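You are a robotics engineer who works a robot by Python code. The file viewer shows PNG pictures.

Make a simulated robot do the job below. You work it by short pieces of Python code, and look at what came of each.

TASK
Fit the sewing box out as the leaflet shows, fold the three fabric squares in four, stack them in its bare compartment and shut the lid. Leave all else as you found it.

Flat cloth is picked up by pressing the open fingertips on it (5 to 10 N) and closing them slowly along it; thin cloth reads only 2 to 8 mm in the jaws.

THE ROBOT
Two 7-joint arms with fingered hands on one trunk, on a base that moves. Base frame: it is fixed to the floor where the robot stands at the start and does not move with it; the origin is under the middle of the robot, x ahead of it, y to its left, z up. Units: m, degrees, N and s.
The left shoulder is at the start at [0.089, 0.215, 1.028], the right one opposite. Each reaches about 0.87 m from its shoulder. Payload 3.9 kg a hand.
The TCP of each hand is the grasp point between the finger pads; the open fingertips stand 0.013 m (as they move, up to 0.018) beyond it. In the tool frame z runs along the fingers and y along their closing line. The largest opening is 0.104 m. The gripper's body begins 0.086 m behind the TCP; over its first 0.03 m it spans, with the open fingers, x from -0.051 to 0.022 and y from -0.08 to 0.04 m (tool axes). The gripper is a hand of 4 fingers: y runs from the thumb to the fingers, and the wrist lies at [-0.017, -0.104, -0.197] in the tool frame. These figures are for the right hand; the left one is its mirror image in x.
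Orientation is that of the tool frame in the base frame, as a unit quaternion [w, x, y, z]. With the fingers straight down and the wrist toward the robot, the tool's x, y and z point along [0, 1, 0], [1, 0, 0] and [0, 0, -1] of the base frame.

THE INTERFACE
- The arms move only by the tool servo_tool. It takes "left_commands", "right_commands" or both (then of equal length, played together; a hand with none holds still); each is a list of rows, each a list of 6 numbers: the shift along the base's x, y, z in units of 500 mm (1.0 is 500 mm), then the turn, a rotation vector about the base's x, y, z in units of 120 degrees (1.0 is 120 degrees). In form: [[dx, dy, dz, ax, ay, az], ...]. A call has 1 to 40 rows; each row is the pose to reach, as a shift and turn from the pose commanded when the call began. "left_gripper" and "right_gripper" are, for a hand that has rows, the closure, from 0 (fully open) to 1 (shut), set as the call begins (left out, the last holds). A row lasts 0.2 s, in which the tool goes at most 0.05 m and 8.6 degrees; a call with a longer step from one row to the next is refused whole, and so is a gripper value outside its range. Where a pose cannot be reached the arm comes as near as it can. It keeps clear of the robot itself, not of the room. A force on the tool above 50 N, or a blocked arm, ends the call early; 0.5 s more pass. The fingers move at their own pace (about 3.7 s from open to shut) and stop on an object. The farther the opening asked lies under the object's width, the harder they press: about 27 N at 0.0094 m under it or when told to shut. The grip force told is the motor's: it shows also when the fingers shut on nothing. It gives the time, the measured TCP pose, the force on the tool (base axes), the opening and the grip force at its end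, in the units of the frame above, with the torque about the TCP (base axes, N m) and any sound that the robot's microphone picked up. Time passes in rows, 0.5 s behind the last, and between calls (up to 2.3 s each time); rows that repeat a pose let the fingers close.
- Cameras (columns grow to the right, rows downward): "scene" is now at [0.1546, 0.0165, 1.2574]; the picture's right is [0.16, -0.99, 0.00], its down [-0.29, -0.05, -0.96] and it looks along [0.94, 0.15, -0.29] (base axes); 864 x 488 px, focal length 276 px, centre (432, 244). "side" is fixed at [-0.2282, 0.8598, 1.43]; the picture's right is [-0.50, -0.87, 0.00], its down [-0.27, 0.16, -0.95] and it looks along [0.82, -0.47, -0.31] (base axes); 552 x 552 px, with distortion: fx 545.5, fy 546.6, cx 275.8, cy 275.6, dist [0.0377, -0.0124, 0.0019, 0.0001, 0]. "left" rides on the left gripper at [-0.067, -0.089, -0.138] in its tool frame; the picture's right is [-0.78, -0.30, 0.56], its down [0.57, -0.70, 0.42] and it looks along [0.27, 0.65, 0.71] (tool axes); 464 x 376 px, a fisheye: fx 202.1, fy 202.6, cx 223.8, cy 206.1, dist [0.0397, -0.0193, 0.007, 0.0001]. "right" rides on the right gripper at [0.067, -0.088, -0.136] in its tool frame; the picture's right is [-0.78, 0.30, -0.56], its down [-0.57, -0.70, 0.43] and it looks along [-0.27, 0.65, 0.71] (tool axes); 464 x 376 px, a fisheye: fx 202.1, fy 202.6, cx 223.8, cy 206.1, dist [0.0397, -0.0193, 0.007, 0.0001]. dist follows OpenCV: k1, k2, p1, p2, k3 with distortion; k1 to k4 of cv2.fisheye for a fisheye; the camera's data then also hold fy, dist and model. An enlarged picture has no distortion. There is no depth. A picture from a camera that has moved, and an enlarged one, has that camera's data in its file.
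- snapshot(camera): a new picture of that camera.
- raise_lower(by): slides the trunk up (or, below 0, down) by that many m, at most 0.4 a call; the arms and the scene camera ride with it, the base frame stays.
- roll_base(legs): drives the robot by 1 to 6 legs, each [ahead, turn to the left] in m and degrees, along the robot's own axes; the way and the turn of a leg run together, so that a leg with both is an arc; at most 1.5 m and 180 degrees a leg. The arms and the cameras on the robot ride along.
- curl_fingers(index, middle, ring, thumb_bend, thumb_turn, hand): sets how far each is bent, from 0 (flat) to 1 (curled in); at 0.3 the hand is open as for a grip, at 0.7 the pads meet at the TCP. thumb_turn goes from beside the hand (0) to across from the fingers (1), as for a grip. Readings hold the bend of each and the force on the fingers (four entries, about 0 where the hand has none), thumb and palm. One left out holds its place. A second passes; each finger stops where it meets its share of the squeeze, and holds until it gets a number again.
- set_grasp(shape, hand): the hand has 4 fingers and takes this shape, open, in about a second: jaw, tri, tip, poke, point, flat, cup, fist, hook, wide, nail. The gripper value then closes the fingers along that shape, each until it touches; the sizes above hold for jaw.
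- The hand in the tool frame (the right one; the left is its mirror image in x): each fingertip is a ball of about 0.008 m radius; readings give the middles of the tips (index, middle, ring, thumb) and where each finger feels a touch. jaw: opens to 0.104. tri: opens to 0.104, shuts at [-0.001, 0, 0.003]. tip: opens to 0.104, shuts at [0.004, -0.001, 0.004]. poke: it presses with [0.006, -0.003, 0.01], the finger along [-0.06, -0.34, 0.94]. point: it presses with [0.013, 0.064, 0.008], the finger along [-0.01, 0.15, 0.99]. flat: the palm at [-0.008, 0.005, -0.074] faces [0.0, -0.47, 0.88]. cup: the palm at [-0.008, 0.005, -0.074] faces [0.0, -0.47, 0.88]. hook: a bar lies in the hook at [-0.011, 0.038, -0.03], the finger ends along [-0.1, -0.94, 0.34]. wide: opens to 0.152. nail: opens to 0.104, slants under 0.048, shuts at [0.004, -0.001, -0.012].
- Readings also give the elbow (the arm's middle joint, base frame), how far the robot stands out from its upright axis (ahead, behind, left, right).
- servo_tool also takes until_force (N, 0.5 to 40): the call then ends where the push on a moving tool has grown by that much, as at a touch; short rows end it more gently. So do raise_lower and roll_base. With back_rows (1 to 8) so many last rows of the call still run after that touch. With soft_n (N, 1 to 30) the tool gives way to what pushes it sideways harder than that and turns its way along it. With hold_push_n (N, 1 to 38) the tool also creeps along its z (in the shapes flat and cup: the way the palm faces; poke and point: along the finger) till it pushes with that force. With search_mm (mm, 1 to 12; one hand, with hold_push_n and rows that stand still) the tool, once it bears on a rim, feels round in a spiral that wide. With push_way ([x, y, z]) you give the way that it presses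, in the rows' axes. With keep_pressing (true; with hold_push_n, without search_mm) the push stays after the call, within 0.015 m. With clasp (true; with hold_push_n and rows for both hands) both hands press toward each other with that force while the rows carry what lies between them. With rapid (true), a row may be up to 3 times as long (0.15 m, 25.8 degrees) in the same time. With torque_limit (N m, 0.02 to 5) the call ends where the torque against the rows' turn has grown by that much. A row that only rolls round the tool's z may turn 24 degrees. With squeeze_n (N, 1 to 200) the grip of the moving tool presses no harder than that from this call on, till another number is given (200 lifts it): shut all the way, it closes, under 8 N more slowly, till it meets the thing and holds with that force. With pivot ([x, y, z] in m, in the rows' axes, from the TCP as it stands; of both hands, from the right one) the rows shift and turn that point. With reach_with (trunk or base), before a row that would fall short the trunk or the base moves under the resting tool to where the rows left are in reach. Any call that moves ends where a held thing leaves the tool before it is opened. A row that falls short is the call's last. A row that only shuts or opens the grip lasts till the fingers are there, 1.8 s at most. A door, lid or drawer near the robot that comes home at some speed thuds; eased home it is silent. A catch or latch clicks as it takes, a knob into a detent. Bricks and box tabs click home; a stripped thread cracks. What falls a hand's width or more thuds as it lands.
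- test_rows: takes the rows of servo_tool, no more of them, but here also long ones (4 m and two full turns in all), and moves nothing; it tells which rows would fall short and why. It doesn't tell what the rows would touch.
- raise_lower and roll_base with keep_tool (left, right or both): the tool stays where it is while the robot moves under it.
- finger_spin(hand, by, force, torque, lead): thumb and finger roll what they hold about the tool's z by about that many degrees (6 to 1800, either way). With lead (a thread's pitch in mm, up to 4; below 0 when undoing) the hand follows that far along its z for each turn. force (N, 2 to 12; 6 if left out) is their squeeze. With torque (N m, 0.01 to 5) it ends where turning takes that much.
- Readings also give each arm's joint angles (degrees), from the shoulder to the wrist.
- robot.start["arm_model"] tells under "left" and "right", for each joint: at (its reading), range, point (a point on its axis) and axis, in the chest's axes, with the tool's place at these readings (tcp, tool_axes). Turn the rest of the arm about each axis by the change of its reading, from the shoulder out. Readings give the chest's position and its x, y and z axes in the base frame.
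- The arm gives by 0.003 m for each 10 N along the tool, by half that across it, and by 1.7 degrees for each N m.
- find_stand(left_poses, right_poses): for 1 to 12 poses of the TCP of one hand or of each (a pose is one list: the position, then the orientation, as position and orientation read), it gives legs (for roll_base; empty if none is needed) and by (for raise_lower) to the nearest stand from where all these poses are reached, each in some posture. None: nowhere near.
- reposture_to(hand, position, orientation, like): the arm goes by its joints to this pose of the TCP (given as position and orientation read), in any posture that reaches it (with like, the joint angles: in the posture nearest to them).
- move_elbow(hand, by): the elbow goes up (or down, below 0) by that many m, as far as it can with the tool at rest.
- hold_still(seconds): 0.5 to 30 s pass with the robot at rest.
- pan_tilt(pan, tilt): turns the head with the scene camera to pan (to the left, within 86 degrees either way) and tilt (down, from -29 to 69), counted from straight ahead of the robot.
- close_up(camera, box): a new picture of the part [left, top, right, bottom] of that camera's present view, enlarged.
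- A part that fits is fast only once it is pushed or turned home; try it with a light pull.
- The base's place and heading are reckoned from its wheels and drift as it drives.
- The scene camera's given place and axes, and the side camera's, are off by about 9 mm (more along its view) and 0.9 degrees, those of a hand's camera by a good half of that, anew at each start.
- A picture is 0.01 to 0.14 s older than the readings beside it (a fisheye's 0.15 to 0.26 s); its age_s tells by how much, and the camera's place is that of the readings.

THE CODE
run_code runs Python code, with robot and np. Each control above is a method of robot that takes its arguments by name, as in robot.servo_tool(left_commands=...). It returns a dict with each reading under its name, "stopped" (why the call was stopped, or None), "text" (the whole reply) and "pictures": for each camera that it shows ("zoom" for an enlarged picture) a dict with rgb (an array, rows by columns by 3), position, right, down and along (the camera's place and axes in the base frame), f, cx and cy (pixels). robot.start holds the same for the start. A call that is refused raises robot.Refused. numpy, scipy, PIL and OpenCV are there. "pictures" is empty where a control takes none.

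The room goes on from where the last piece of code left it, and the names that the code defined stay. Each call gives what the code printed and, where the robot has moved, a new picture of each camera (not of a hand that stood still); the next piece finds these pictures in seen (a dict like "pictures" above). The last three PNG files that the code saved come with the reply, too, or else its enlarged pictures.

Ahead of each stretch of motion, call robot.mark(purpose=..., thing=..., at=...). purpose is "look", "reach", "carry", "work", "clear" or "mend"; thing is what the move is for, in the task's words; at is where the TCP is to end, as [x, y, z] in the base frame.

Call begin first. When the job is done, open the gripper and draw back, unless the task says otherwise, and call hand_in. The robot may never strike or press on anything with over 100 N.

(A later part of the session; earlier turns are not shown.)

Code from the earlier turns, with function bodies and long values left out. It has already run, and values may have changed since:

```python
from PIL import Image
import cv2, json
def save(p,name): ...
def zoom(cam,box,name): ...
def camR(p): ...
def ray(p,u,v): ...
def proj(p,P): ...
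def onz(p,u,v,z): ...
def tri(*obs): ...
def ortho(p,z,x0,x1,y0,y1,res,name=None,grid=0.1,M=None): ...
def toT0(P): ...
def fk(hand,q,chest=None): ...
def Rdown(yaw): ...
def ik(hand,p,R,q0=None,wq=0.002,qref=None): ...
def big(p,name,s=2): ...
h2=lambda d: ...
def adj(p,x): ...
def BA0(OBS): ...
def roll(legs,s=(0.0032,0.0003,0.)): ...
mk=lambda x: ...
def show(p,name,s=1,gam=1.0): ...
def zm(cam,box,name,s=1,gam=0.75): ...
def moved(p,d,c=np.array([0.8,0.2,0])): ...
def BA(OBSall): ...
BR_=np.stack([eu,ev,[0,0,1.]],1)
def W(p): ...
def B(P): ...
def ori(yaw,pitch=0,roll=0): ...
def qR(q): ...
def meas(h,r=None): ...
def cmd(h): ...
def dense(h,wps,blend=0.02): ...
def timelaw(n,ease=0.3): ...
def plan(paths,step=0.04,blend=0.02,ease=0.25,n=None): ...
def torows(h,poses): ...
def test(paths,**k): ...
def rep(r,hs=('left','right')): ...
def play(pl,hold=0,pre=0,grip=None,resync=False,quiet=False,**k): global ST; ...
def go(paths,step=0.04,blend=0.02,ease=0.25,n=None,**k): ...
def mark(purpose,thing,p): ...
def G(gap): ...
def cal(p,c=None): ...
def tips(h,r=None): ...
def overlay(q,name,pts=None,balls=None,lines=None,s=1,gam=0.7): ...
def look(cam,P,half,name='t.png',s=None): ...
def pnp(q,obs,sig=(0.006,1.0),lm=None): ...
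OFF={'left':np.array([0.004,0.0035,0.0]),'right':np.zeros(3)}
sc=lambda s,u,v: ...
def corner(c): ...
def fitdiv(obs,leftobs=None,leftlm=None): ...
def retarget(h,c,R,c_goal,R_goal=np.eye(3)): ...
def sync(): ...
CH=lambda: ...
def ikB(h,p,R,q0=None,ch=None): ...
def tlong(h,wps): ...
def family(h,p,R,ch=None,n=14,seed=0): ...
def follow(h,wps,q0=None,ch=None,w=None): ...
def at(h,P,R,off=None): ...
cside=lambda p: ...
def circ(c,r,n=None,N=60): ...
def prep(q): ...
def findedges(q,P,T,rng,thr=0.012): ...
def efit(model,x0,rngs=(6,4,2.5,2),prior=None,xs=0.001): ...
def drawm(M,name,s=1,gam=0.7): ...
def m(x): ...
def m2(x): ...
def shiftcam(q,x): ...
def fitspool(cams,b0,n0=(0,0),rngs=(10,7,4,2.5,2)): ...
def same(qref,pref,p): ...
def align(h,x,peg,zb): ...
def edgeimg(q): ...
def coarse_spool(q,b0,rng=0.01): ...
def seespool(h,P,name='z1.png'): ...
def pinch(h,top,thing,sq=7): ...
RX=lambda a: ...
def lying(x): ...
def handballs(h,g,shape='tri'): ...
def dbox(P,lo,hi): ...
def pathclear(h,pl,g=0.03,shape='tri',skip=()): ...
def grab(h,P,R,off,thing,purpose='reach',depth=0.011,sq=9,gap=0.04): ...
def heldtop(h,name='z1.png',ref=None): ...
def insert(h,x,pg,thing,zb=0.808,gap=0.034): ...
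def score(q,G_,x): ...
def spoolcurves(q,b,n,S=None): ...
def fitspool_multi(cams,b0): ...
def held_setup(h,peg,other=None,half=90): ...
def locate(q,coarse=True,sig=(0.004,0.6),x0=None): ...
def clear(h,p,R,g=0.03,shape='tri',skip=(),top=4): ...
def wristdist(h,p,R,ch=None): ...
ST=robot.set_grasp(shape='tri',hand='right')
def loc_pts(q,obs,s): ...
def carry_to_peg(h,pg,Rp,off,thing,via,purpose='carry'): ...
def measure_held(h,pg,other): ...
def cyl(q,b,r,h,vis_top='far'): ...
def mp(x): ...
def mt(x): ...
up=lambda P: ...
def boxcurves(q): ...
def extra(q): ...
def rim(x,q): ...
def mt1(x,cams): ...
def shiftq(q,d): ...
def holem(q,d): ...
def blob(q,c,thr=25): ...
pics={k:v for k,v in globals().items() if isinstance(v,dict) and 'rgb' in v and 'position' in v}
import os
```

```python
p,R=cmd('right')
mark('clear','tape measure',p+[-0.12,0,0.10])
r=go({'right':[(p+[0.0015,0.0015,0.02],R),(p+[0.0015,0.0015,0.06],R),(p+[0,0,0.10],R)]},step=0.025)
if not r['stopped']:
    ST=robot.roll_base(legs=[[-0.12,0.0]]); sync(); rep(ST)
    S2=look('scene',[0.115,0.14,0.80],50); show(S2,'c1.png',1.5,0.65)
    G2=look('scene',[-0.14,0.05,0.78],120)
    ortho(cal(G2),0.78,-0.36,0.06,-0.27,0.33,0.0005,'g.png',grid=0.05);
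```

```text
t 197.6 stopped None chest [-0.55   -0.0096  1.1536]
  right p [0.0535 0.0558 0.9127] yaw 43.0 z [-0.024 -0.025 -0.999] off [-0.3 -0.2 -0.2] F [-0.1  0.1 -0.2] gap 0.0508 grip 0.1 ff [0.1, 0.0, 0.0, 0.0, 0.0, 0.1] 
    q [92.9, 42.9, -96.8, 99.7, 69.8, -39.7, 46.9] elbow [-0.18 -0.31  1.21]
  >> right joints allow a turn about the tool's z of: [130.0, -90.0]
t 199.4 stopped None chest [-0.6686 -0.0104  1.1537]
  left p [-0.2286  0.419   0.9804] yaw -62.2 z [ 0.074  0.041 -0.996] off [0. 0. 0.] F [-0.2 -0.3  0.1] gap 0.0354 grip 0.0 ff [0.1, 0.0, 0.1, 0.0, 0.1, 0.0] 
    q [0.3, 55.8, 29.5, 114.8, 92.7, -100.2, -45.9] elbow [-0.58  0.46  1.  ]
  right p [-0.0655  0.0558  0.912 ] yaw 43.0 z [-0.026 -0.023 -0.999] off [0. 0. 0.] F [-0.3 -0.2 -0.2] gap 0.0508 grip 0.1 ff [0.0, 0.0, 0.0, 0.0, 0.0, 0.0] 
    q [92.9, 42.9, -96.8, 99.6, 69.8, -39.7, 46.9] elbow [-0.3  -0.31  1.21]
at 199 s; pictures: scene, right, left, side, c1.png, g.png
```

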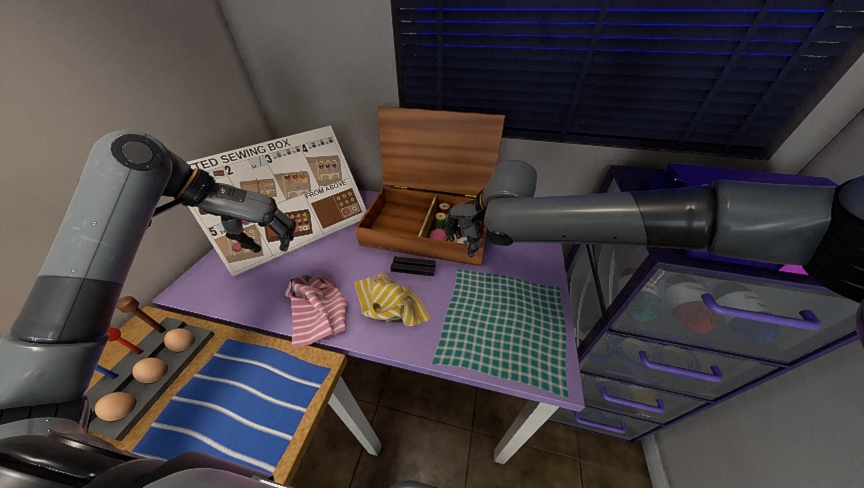

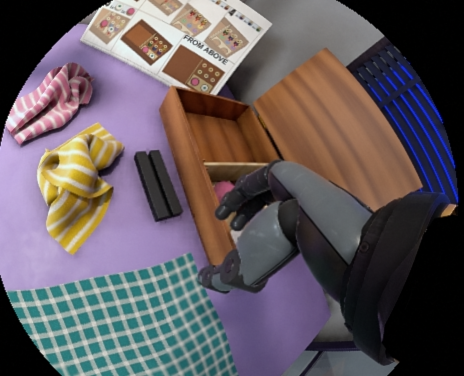

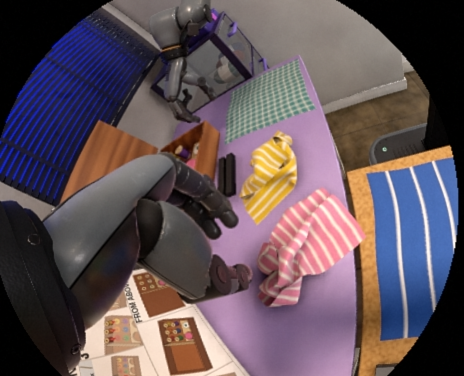

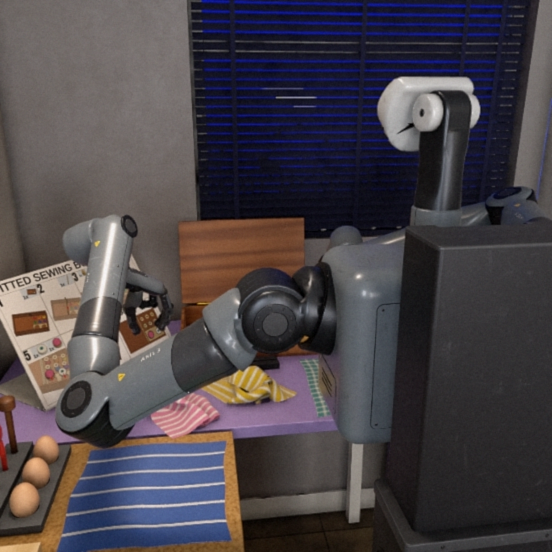

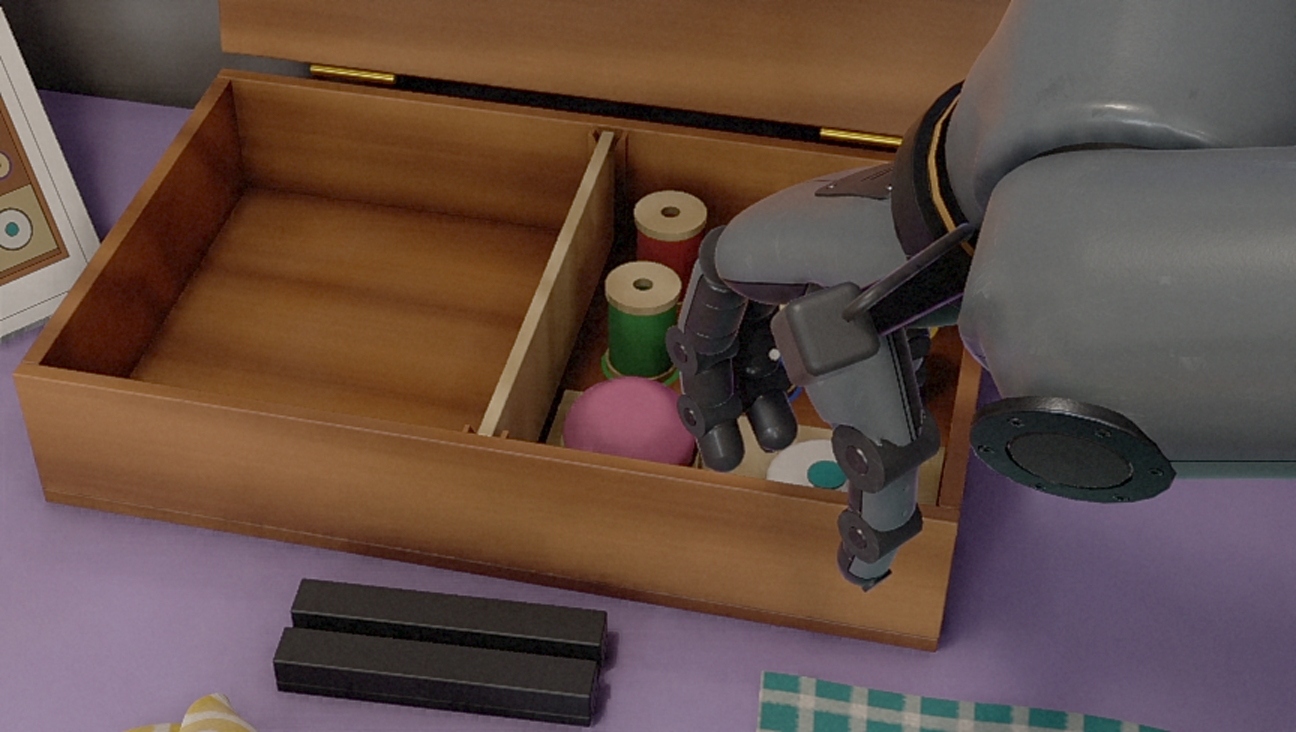

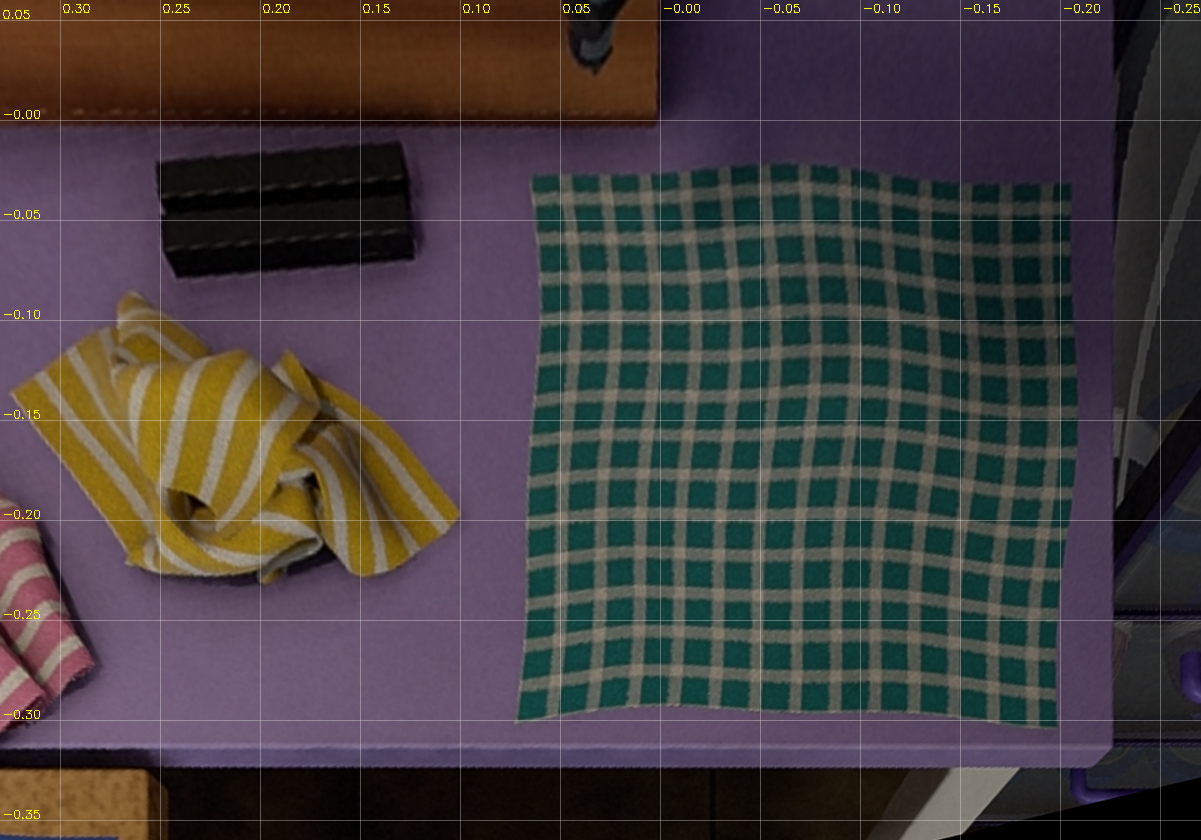

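```python
GC={'BL':np.array([-0.028,0.065]),'BR':np.array([-0.032,-0.205]),'FL':np.array([-0.3005,0.0725]),'FR':np.array([-0.304,-0.198])}
def dirv(yaw): return np.array([np.cos(np.radians(yaw)),np.sin(np.radians(yaw)),0.])
def P3(xy,z): return np.array([xy[0],xy[1],z],float)
pl_=P3(GC['FL'],0.812)+0.0385*dirv(-45)-OFF['left']; pr_=P3(GC['FR'],0.812)+0.0385*dirv(45)-OFF['right']
paths={'left':[(np.array([-0.26,0.2,0.93]),ori(-52)),(pl_+[0,0.01,0.05],ori(-45)),(pl_,ori(-45))],
       'right':[(np.array([-0.2,-0.1,0.89]),ori(45)),(pr_+[0.01,0,0.04],ori(45)),(pr_,ori(45))]}
test(paths,blend=0.04)
follow('left',paths['left']+[(np.array([-0.16,0.03,0.92]),ori(-45)),(np.array([-0.06,0.03,0.80]),ori(-45))])
follow('right',paths['right']+[(np.array([-0.16,-0.16,0.92]),ori(45)),(np.array([-0.06,-0.16,0.80]),ori(45))])
for u in(-0.05,-0.06,-0.07):
    for R in (ori(-45),ori(-45,15),ori(-45,-15)): print(u,clear('left',np.array([u,0.025,0.80]),R,0.03))
```

```text
14 rows: every row is in reach
left fingertips at the last pose, as now bent (base frame): [[0.626, 0.212, 0.81], [0.645, 0.22, 0.811], [0.65, 0.257, 0.868], [0.615, 0.263, 0.812]]
right fingertips at the last pose, as now bent (base frame): [[0.571, 0.068, 0.809], [0.579, 0.049, 0.809], [0.55, 0.016, 0.867], [0.513, 0.033, 0.81]]
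    [-0.23  0.41  0.98] [  -0.   55.   29.  116.   92. -100.  -45.] 0.0 elbow [-0.58  0.46  1.  ]
    [-0.24  0.36  0.97] [ -3.  52.  26. 126.  89. -96. -36.] 0.0 elbow [-0.59  0.45  0.99]
    [-0.25  0.25  0.94] [ -4.  49.  12. 141.  76. -88. -17.] 0.0 elbow [-0.6   0.44  0.97]
    [-0.27  0.14  0.9 ] [  -1.   -8.  -10.  142.   17. -113.  -32.] 0.002 elbow [-0.58  0.17  0.87]
    [-0.28  0.05  0.84] [-14.  -7. -31. 135.   2. -93. -24.] 0.0 elbow [-0.64  0.16  0.87]
    [-0.2   0.03  0.88] [   5.  -11.  -22.  125.    5. -100.  -21.] 0.0 elbow [-0.55  0.15  0.88]
    [-0.12  0.03  0.88] [ 19. -11. -13. 109.  10. -95. -22.] 0.0 elbow [-0.48  0.15  0.9 ]
    [-0.07  0.03  0.81] [ 24.  -9. -10.  93.  13. -83. -25.] 0.0 elbow [-0.46  0.16  0.9 ]
    [-0.06  0.03  0.8 ] [ 25.  -8.  -9.  89.  14. -80. -26.] 0.0 elbow [-0.46  0.16  0.91]
    [-0.07  0.05  0.91] [ 93.  44. -97. 101.  69. -40.  48.] 0.0 elbow [-0.3  -0.32  1.21]
    [-0.11  0.01  0.9 ] [ 90.  55. -98. 114.  61. -39.  52.] 0.0 elbow [-0.33 -0.37  1.22]
    [-0.18 -0.08  0.89] [  84.   76. -101.  134.   48.  -36.   53.] 0.0 elbow [-0.4  -0.45  1.22]
    [-0.26 -0.16  0.86] [ 106.   90. -145.  142.   13.  -20.   72.] 0.0 elbow [-0.47 -0.48  1.26]
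    [-0.23 -0.16  0.85] [ 107.   87. -145.  137.   13.  -16.   75.] 0.0 elbow [-0.45 -0.47  1.27]
    [-0.15 -0.16  0.91] [ 122.   77. -145.  129.   56.  -11.   50.] 0.0 elbow [-0.42 -0.43  1.32]
    [-0.08 -0.16  0.83] [ 100.   65. -132.  109.   50.   -6.   53.] 0.0 elbow [-0.36 -0.41  1.25]
    [-0.06 -0.16  0.8 ] [  95.   60. -131.  101.   51.   -3.   53.] 0.0 elbow [-0.34 -0.39  1.23]
-0.05 {'front': (-7, 19), 'rwall': (-2, 18), 'table': (9, 0), 'floor': (17, 17)}
-0.05 {'front': (-3, 19), 'table': (3, 0), 'rwall': (4, 18), 'floor': (22, 16)}
-0.05 {'front': (-10, 6), 'rwall': (-2, 5), 'table': (4, 13), 'floor': (8, 17)}
-0.06 {'front': (3, 19), 'rwall': (8, 18), 'table': (9, 0), 'floor': (23, 17)}
-0.06 {'table': (3, 0), 'front': (7, 19), 'rwall': (14, 18), 'floor': (31, 16)}
-0.06 {'front': (-7, 6), 'table': (4, 13), 'rwall': (4, 6), 'floor': (17, 17)}
-0.07 {'table': (9, 0), 'front': (13, 19), 'rwall': (18, 18), 'floor': (31, 19)}
-0.07 {'table': (3, 0), 'front': (17, 19), 'rwall': (24, 18), 'floor': (39, 17)}
-0.07 {'front': (2, 6), 'table': (4, 13), 'rwall': (9, 6), 'floor': (22, 19)}
at 199 s; pictures: scene, side
```

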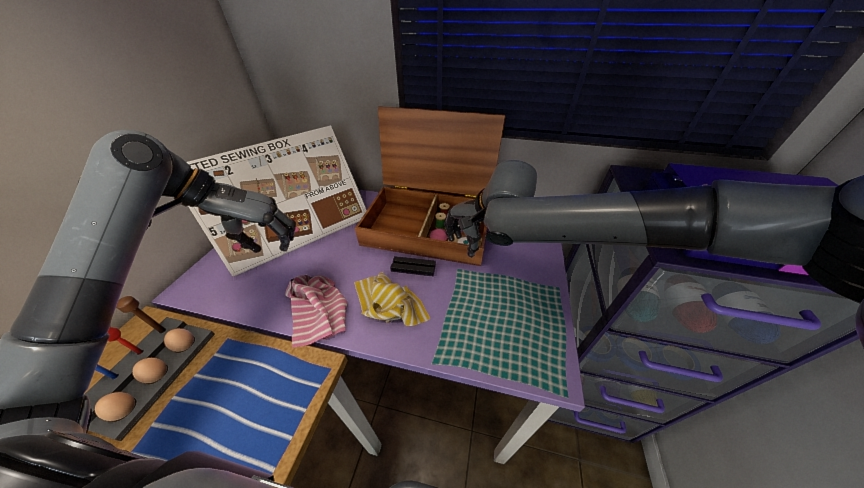

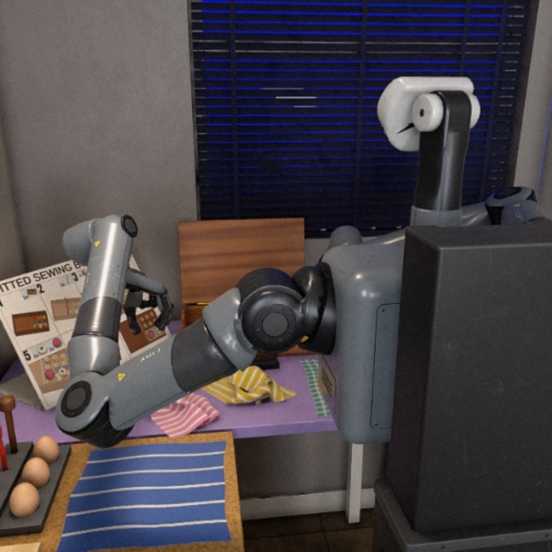

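```python
paths={'left':[(np.array([-0.2,0.27,0.90]),ori(-48)),(np.array([-0.235,0.11,0.865]),ori(-45)),(pl_+[0.004,0.002,0.02],ori(-45)),(pl_-[0,0,0.006],ori(-45))],
       'right':[(np.array([-0.17,-0.08,0.87]),ori(45)),(pr_+[0.01,0,0.025],ori(45)),(pr_-[0,0,0.006],ori(45))]}
pl=plan(paths,step=0.04,blend=0.04); pathclear('left',pl['left']); pathclear('right',pl['right'])
mark('reach','green fabric square',pl_)
r=play(pl,grip={'left':G(0.036),'right':G(0.036)},squeeze_n=200)
def handpics(hs=('left','right'),half=70,s=1.5,gam=0.7,name='h.png',dz=0.008):
    ims=[]
    for h in hs:
        p,R=meas(h); z=look(h,p+R[:,2]*dz,half); z['cam']=h; HP[h]=z
        im=(255*(z['rgb']/255.)**gam).astype(np.uint8); ims.append(cv2.resize(im,(int(464*s),int(464*s)),interpolation=cv2.INTER_CUBIC))
    Image.fromarray(np.hstack(ims)).save(name)
HP={}
handpics()
def scenepic(c=(-0.16,-0.06,0.79),half=75,name='s.png',s=1.5,gam=0.7):
    z=look('scene',c,half); show(z,name,s,gam); return z
S3=scenepic(); print(tips('left'),tips('right'))
```

```text
{'table': (16, 0, 14), 'wood': (129, 0, 7), 'holder': (136, 19, 7), 'front': (163, 19, 6), 'lwall': (193, 19, 3), 'leaflet': (242, 20, 0)}
{'table': (16, 0, 14), 'front': (65, 16, 0), 'rwall': (76, 19, 2), 'holder': (117, 13, 0), 'div': (119, 14, 0), 'floor': (121, 16, 2)}
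t 202.8 stopped None chest [-0.6694 -0.0108  1.1532]
  left p [-0.2774  0.0408  0.8076] yaw -44.7 z [-0.004 -0.001 -1.   ] off [-1.1 -0.4  0.6] F [-0.2 -0.4  0. ] gap 0.0363 grip 0.1 ff [0.0, 0.0, 0.0, 0.0, 0.1, 0.1] 
    q [1.1, 34.5, -42.7, 136.6, 19.5, -74.0, 12.3] elbow [-0.58  0.36  0.9 ]
  right p [-0.2795 -0.1673  0.8075] yaw 45.0 z [ 0.     0.002 -1.   ] off [-0.8 -0.2  1. ] F [-0.1  0.2 -0.1] gap 0.0359 grip 0.0 ff [0.0, 0.0, 0.0, 0.0, 0.1, 0.0] 
    q [58.3, 93.3, -104.7, 141.6, 12.5, -25.3, 60.6] elbow [-0.49 -0.51  1.19]
  >> left joints allow a turn about the tool's z of: [230.0, -90.0]
  >> right joints allow a turn about the tool's z of: [20.0, -20.0]
[[-0.2664  0.0171  0.8033]
 [-0.2515  0.0296  0.8031]
 [-0.2608  0.0671  0.8616]
 [-0.2968  0.0593  0.8058]] [[-0.2674 -0.1425  0.804 ]
 [-0.2532 -0.157   0.8047]
 [-0.2634 -0.1931  0.861 ]
 [-0.2988 -0.1859  0.8041]]
at 203 s; pictures: scene, right, left, side, h.png, s.png
```

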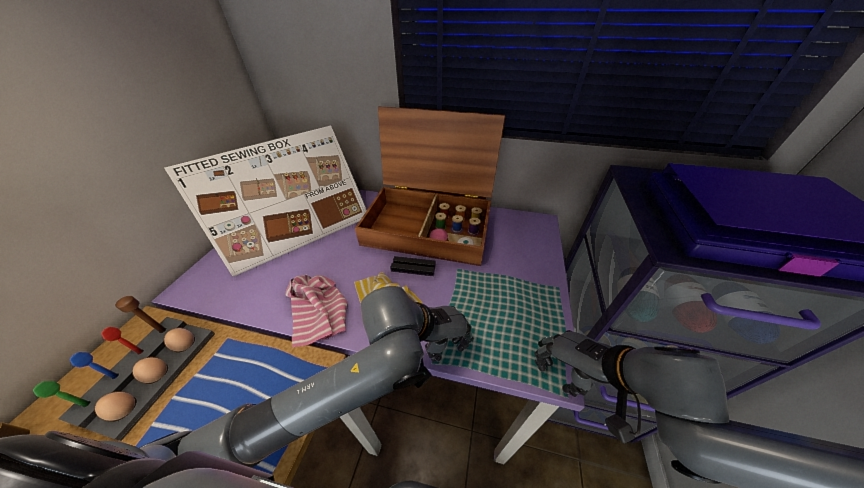

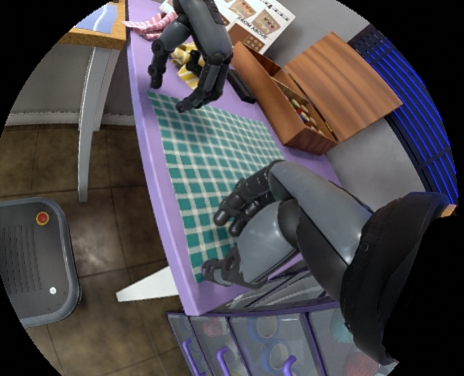

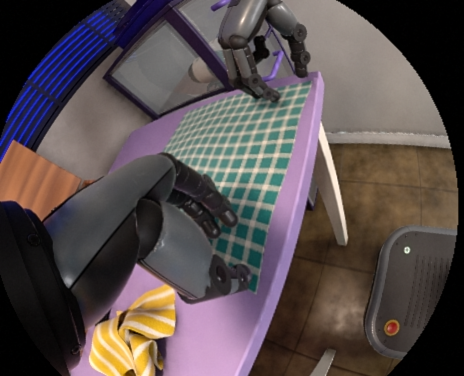

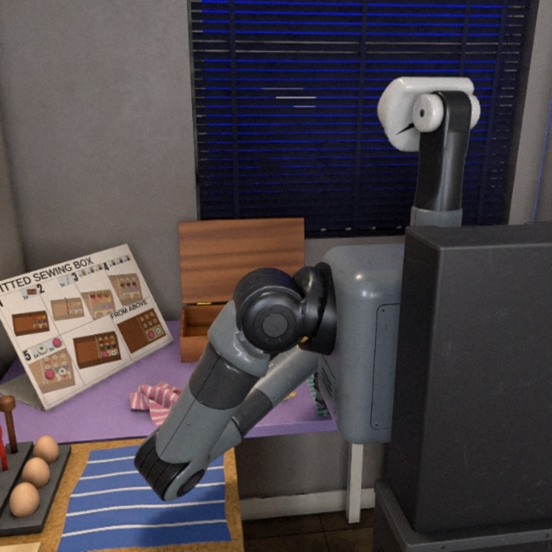

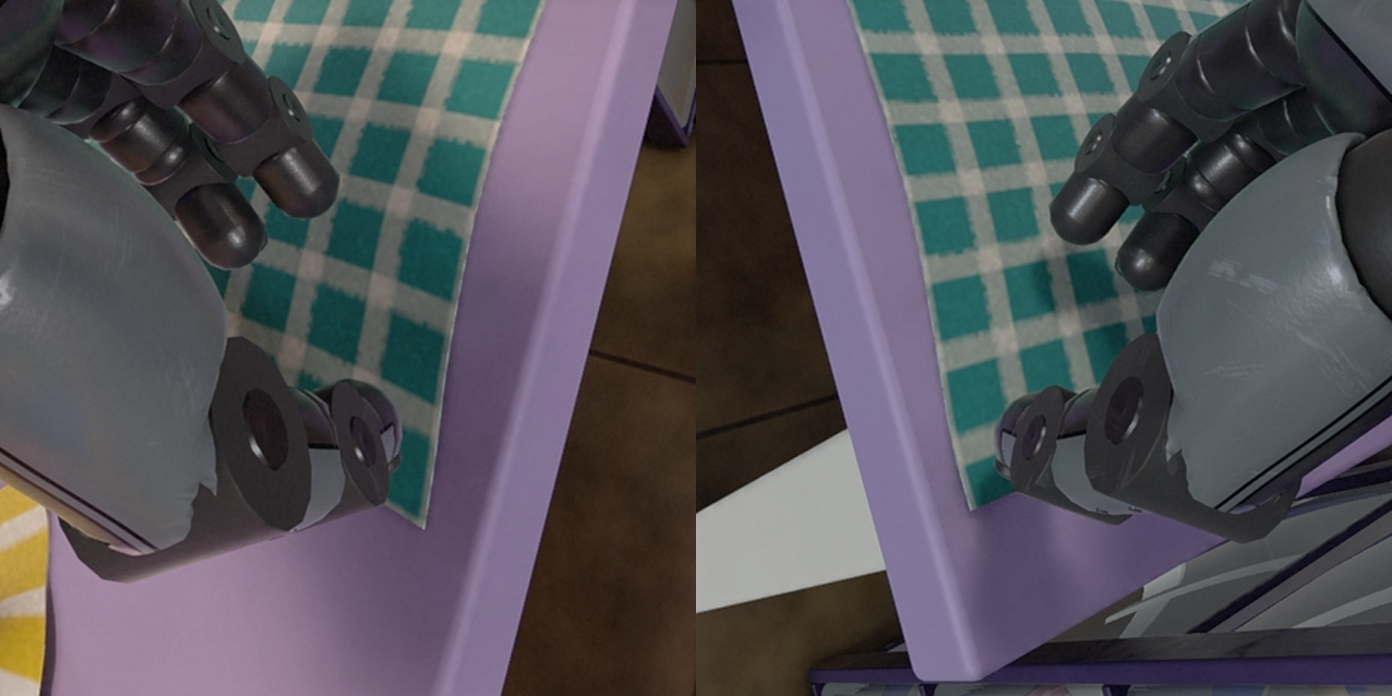

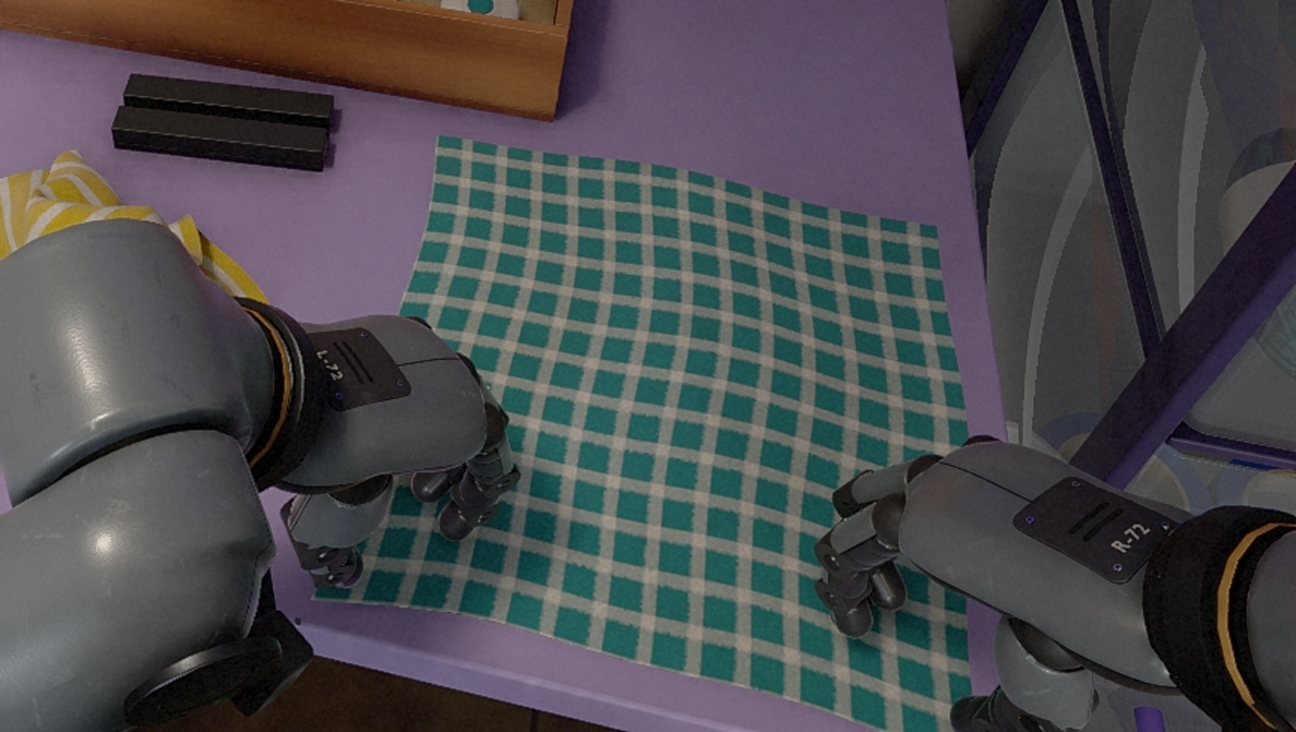

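```python
for h,uv in(('left',(425,528)),('right',(971-696,511))):
    q=cal(HP[h]); c=onz(q,*sc(1.5,*uv),0.780+(0.004 if h=='left' else 0)); p,R=meas(h)
    if h=='right': c=c+R@[0.003,0,0]
    else: c=c+R@[-0.0013,0,0]
    print(h,'corner by hand cam',c,'thumb',tips(h)[3],'thumb from corner',((tips(h)[3]-c)*1000).round(1))
S2=look('scene',[0.115,0.1,0.80],30); show(S2,'c1.png',1.5,0.6)
S4=look('scene',[0.0,0.5,0.9],70); show(S4,'c2.png',1.5,0.7)
```

```text
left corner by hand cam [-0.3027  0.0713  0.784 ] thumb [-0.2968  0.0593  0.8058] thumb from corner [  6.  -12.   21.8]
right corner by hand cam [-0.3034 -0.1961  0.78  ] thumb [-0.2988 -0.1859  0.8041] thumb from corner [ 4.7 10.2 24.1]
at 203 s; pictures: c1.png, c2.png
```

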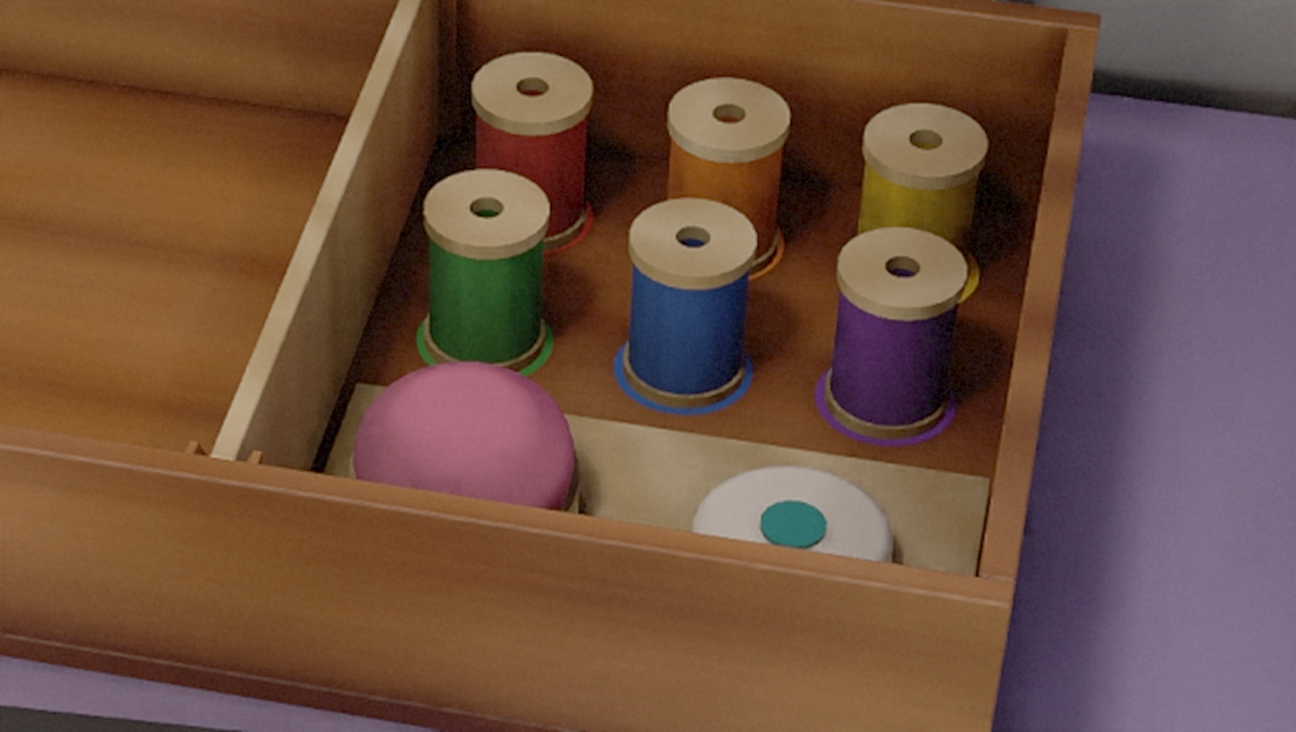

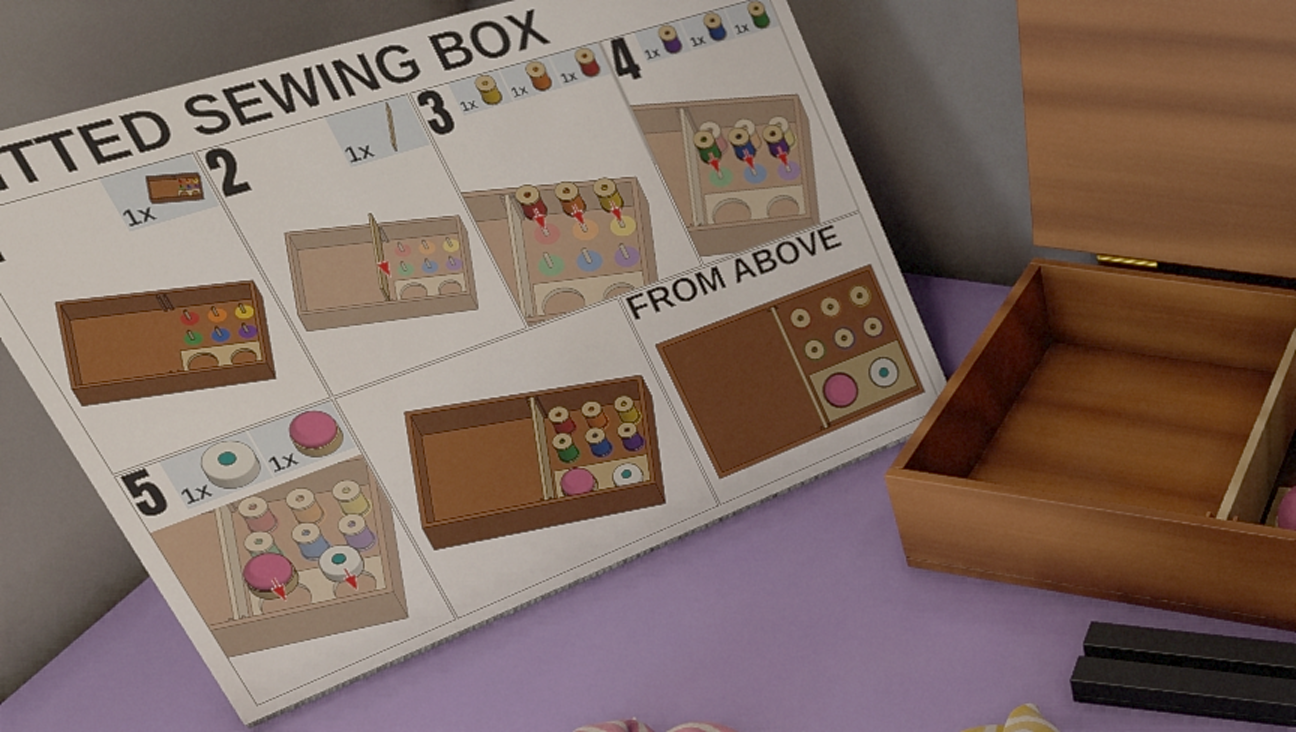

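```python
pL,RL=cmd('left'); pR,RR=cmd('right')
pL=pL+[0.0025,0.0015,0]; pR=pR+[0.0028,-0.0005,0]
mark('work','green fabric square',[pL[0],pL[1],0.793])
zs=[0.801,0.797,0.795,0.795,0.795,0.795,0.795]
r=play({'left':[(P3(pL,z),RL) for z in zs],'right':[(P3(pR,z),RR) for z in zs]},hold_push_n=7)
print(tips('left'),tips('right')); handpics()
```

```text
t 204.7 stopped None chest [-0.6707 -0.0107  1.1532]
  left p [-0.274   0.0422  0.7948] yaw -44.7 z [-0.001 -0.003 -1.   ] off [-0.2 -0.6 -0.2] F [ 0.1 -0.1  5.7] gap 0.037 grip 0.0 ff [0.1, 0.0, 0.1, 0.0, 0.5, 0.1] 
    q [0.6, 34.6, -43.0, 134.7, 19.2, -71.5, 11.6] elbow [-0.58  0.36  0.9 ]
  right p [-0.2768 -0.1673  0.7947] yaw 45.1 z [ 0.002 -0.    -1.   ] off [-0.9  0.3 -0.3] F [ 0.1 -0.6  7.9] gap 0.0348 grip 0.1 ff [0.1, 0.0, 0.0, 0.1, 0.0, 0.1] 
    q [56.2, 91.1, -103.8, 139.1, 10.3, -24.8, 61.8] elbow [-0.49 -0.51  1.18]
  >> left_mean force: [-0.05, -0.22, 8.62]
  >> left_touch: [-, -, -, [-0.0037, -0.0298, 0.0127]]
  >> right_mean force: [0.12, -0.45, 9.33]
  >> left joints allow a turn about the tool's z of: [230.0, -90.0]
  >> right joints allow a turn about the tool's z of: [120.0, -30.0]
[[-0.2615  0.0178  0.7908]
 [-0.2472  0.0318  0.7916]
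 [-0.2577  0.0686  0.8488]
 [-0.2932  0.0615  0.7916]] [[-0.2648 -0.1424  0.7911]
 [-0.2505 -0.157   0.7919]
 [-0.2608 -0.193   0.8482]
 [-0.2949 -0.1859  0.7915]]
at 205 s; pictures: scene, right, left, side, h.png
```

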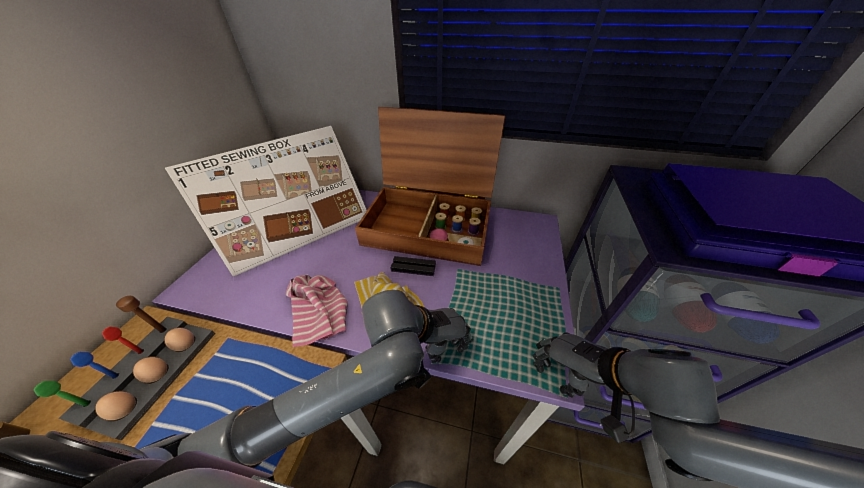

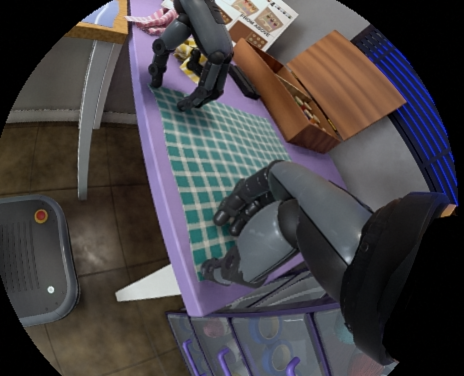

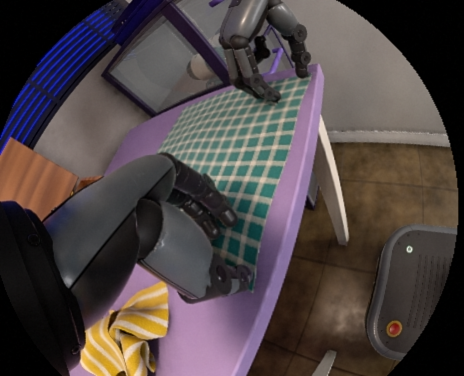

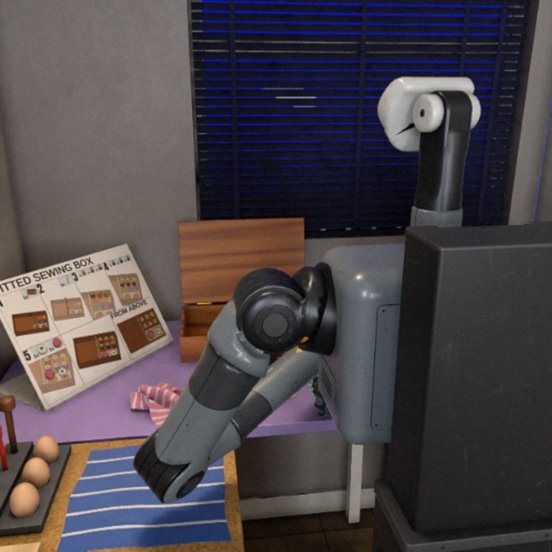

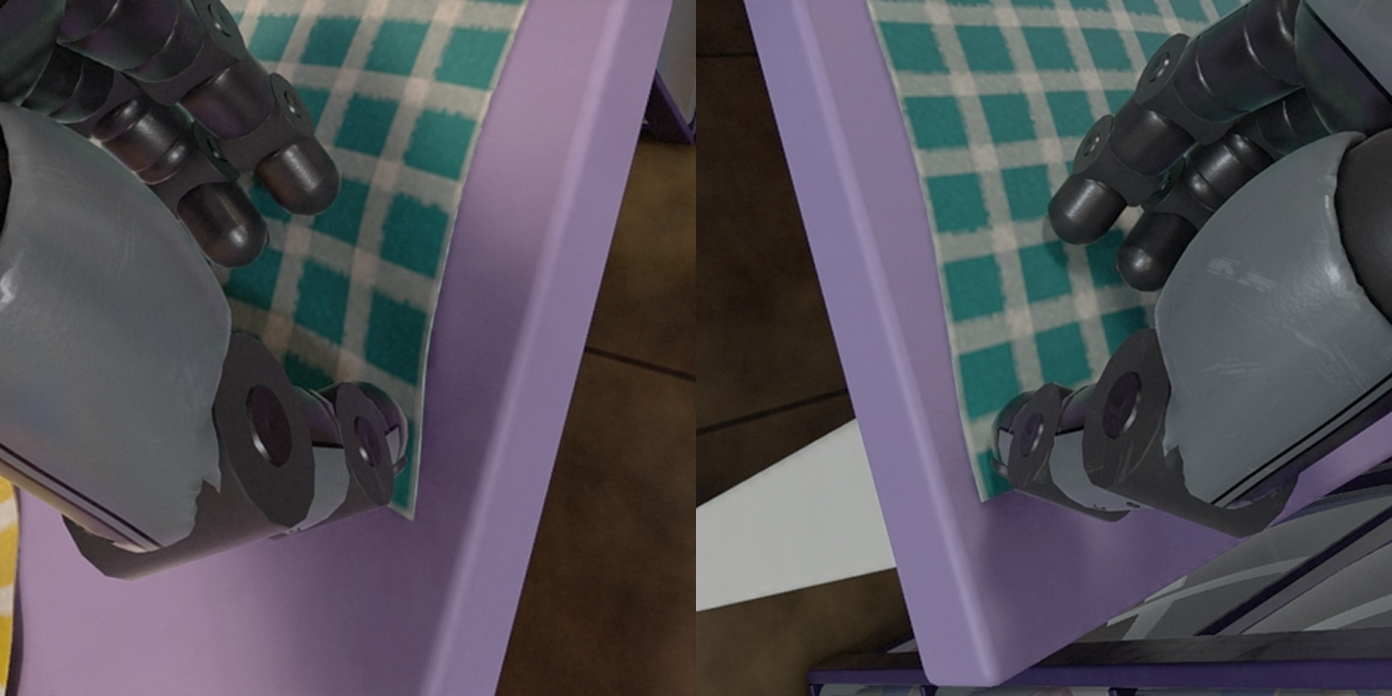

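```python
pL,RL=cmd('left'); pR,RR=cmd('right')
f=[1/7,2/7,3/7,4/7,5/7,6/7,1,1,1]
mark('work','green fabric square',pL+0.016*dirv(-45))
r=play({'left':[(pL+0.016*a*dirv(-45),RL) for a in f],'right':[(pR+0.016*a*dirv(45),RR) for a in f]},grip={'left':1,'right':1},hold_push_n=7)
print(tips('left'),tips('right')); handpics(); S3=scenepic((-0.25,-0.06,0.79),70)
```

```text
t 207.2 stopped None chest [-0.6712 -0.0107  1.1532]
  left p [-0.2642  0.031   0.7958] yaw -44.8 z [-0.002 -0.001 -1.   ] off [-1.8 -0.4  0.8] F [-2.   0.9  8.4] gap 0.0 grip 26.6 ff [0.1, 0.0, 0.1, 0.0, 7.4, 0.0] 
    q [3.3, 32.5, -43.9, 132.3, 19.2, -72.5, 12.2] elbow [-0.57  0.35  0.9 ]
  right p [-0.2664 -0.1551  0.7943] yaw 45.1 z [ 0.004  0.001 -1.   ] off [-1.7  1.2 -0.7] F [-0.4  0.6  4.8] gap 0.0 grip 27.0 ff [0.0, 0.0, 0.0, 0.1, 0.0, 0.0] 
    q [57.4, 87.9, -103.2, 137.7, 12.4, -26.4, 61.9] elbow [-0.47 -0.5   1.17]
  >> left_mean force: [-1.02, 0.07, 8.62]
  >> left_touch: [-, -, -, [-0.0033, -0.0086, 0.0099]]
  >> right_mean force: [-0.55, 1.05, 6.04]
  >> left joints allow a turn about the tool's z of: [230.0, -90.0]
  >> right joints allow a turn about the tool's z of: [120.0, -30.0]
[[-0.2684  0.0246  0.7919]
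 [-0.2556  0.0381  0.7927]
 [-0.2478  0.0573  0.8498]
 [-0.2686  0.037   0.7921]] [[-0.2695 -0.1479  0.7898]
 [-0.2586 -0.1635  0.791 ]
 [-0.2499 -0.181   0.8544]
 [-0.2692 -0.1606  0.7904]]
at 208 s; pictures: scene, right, left, side, h.png, s.png
```

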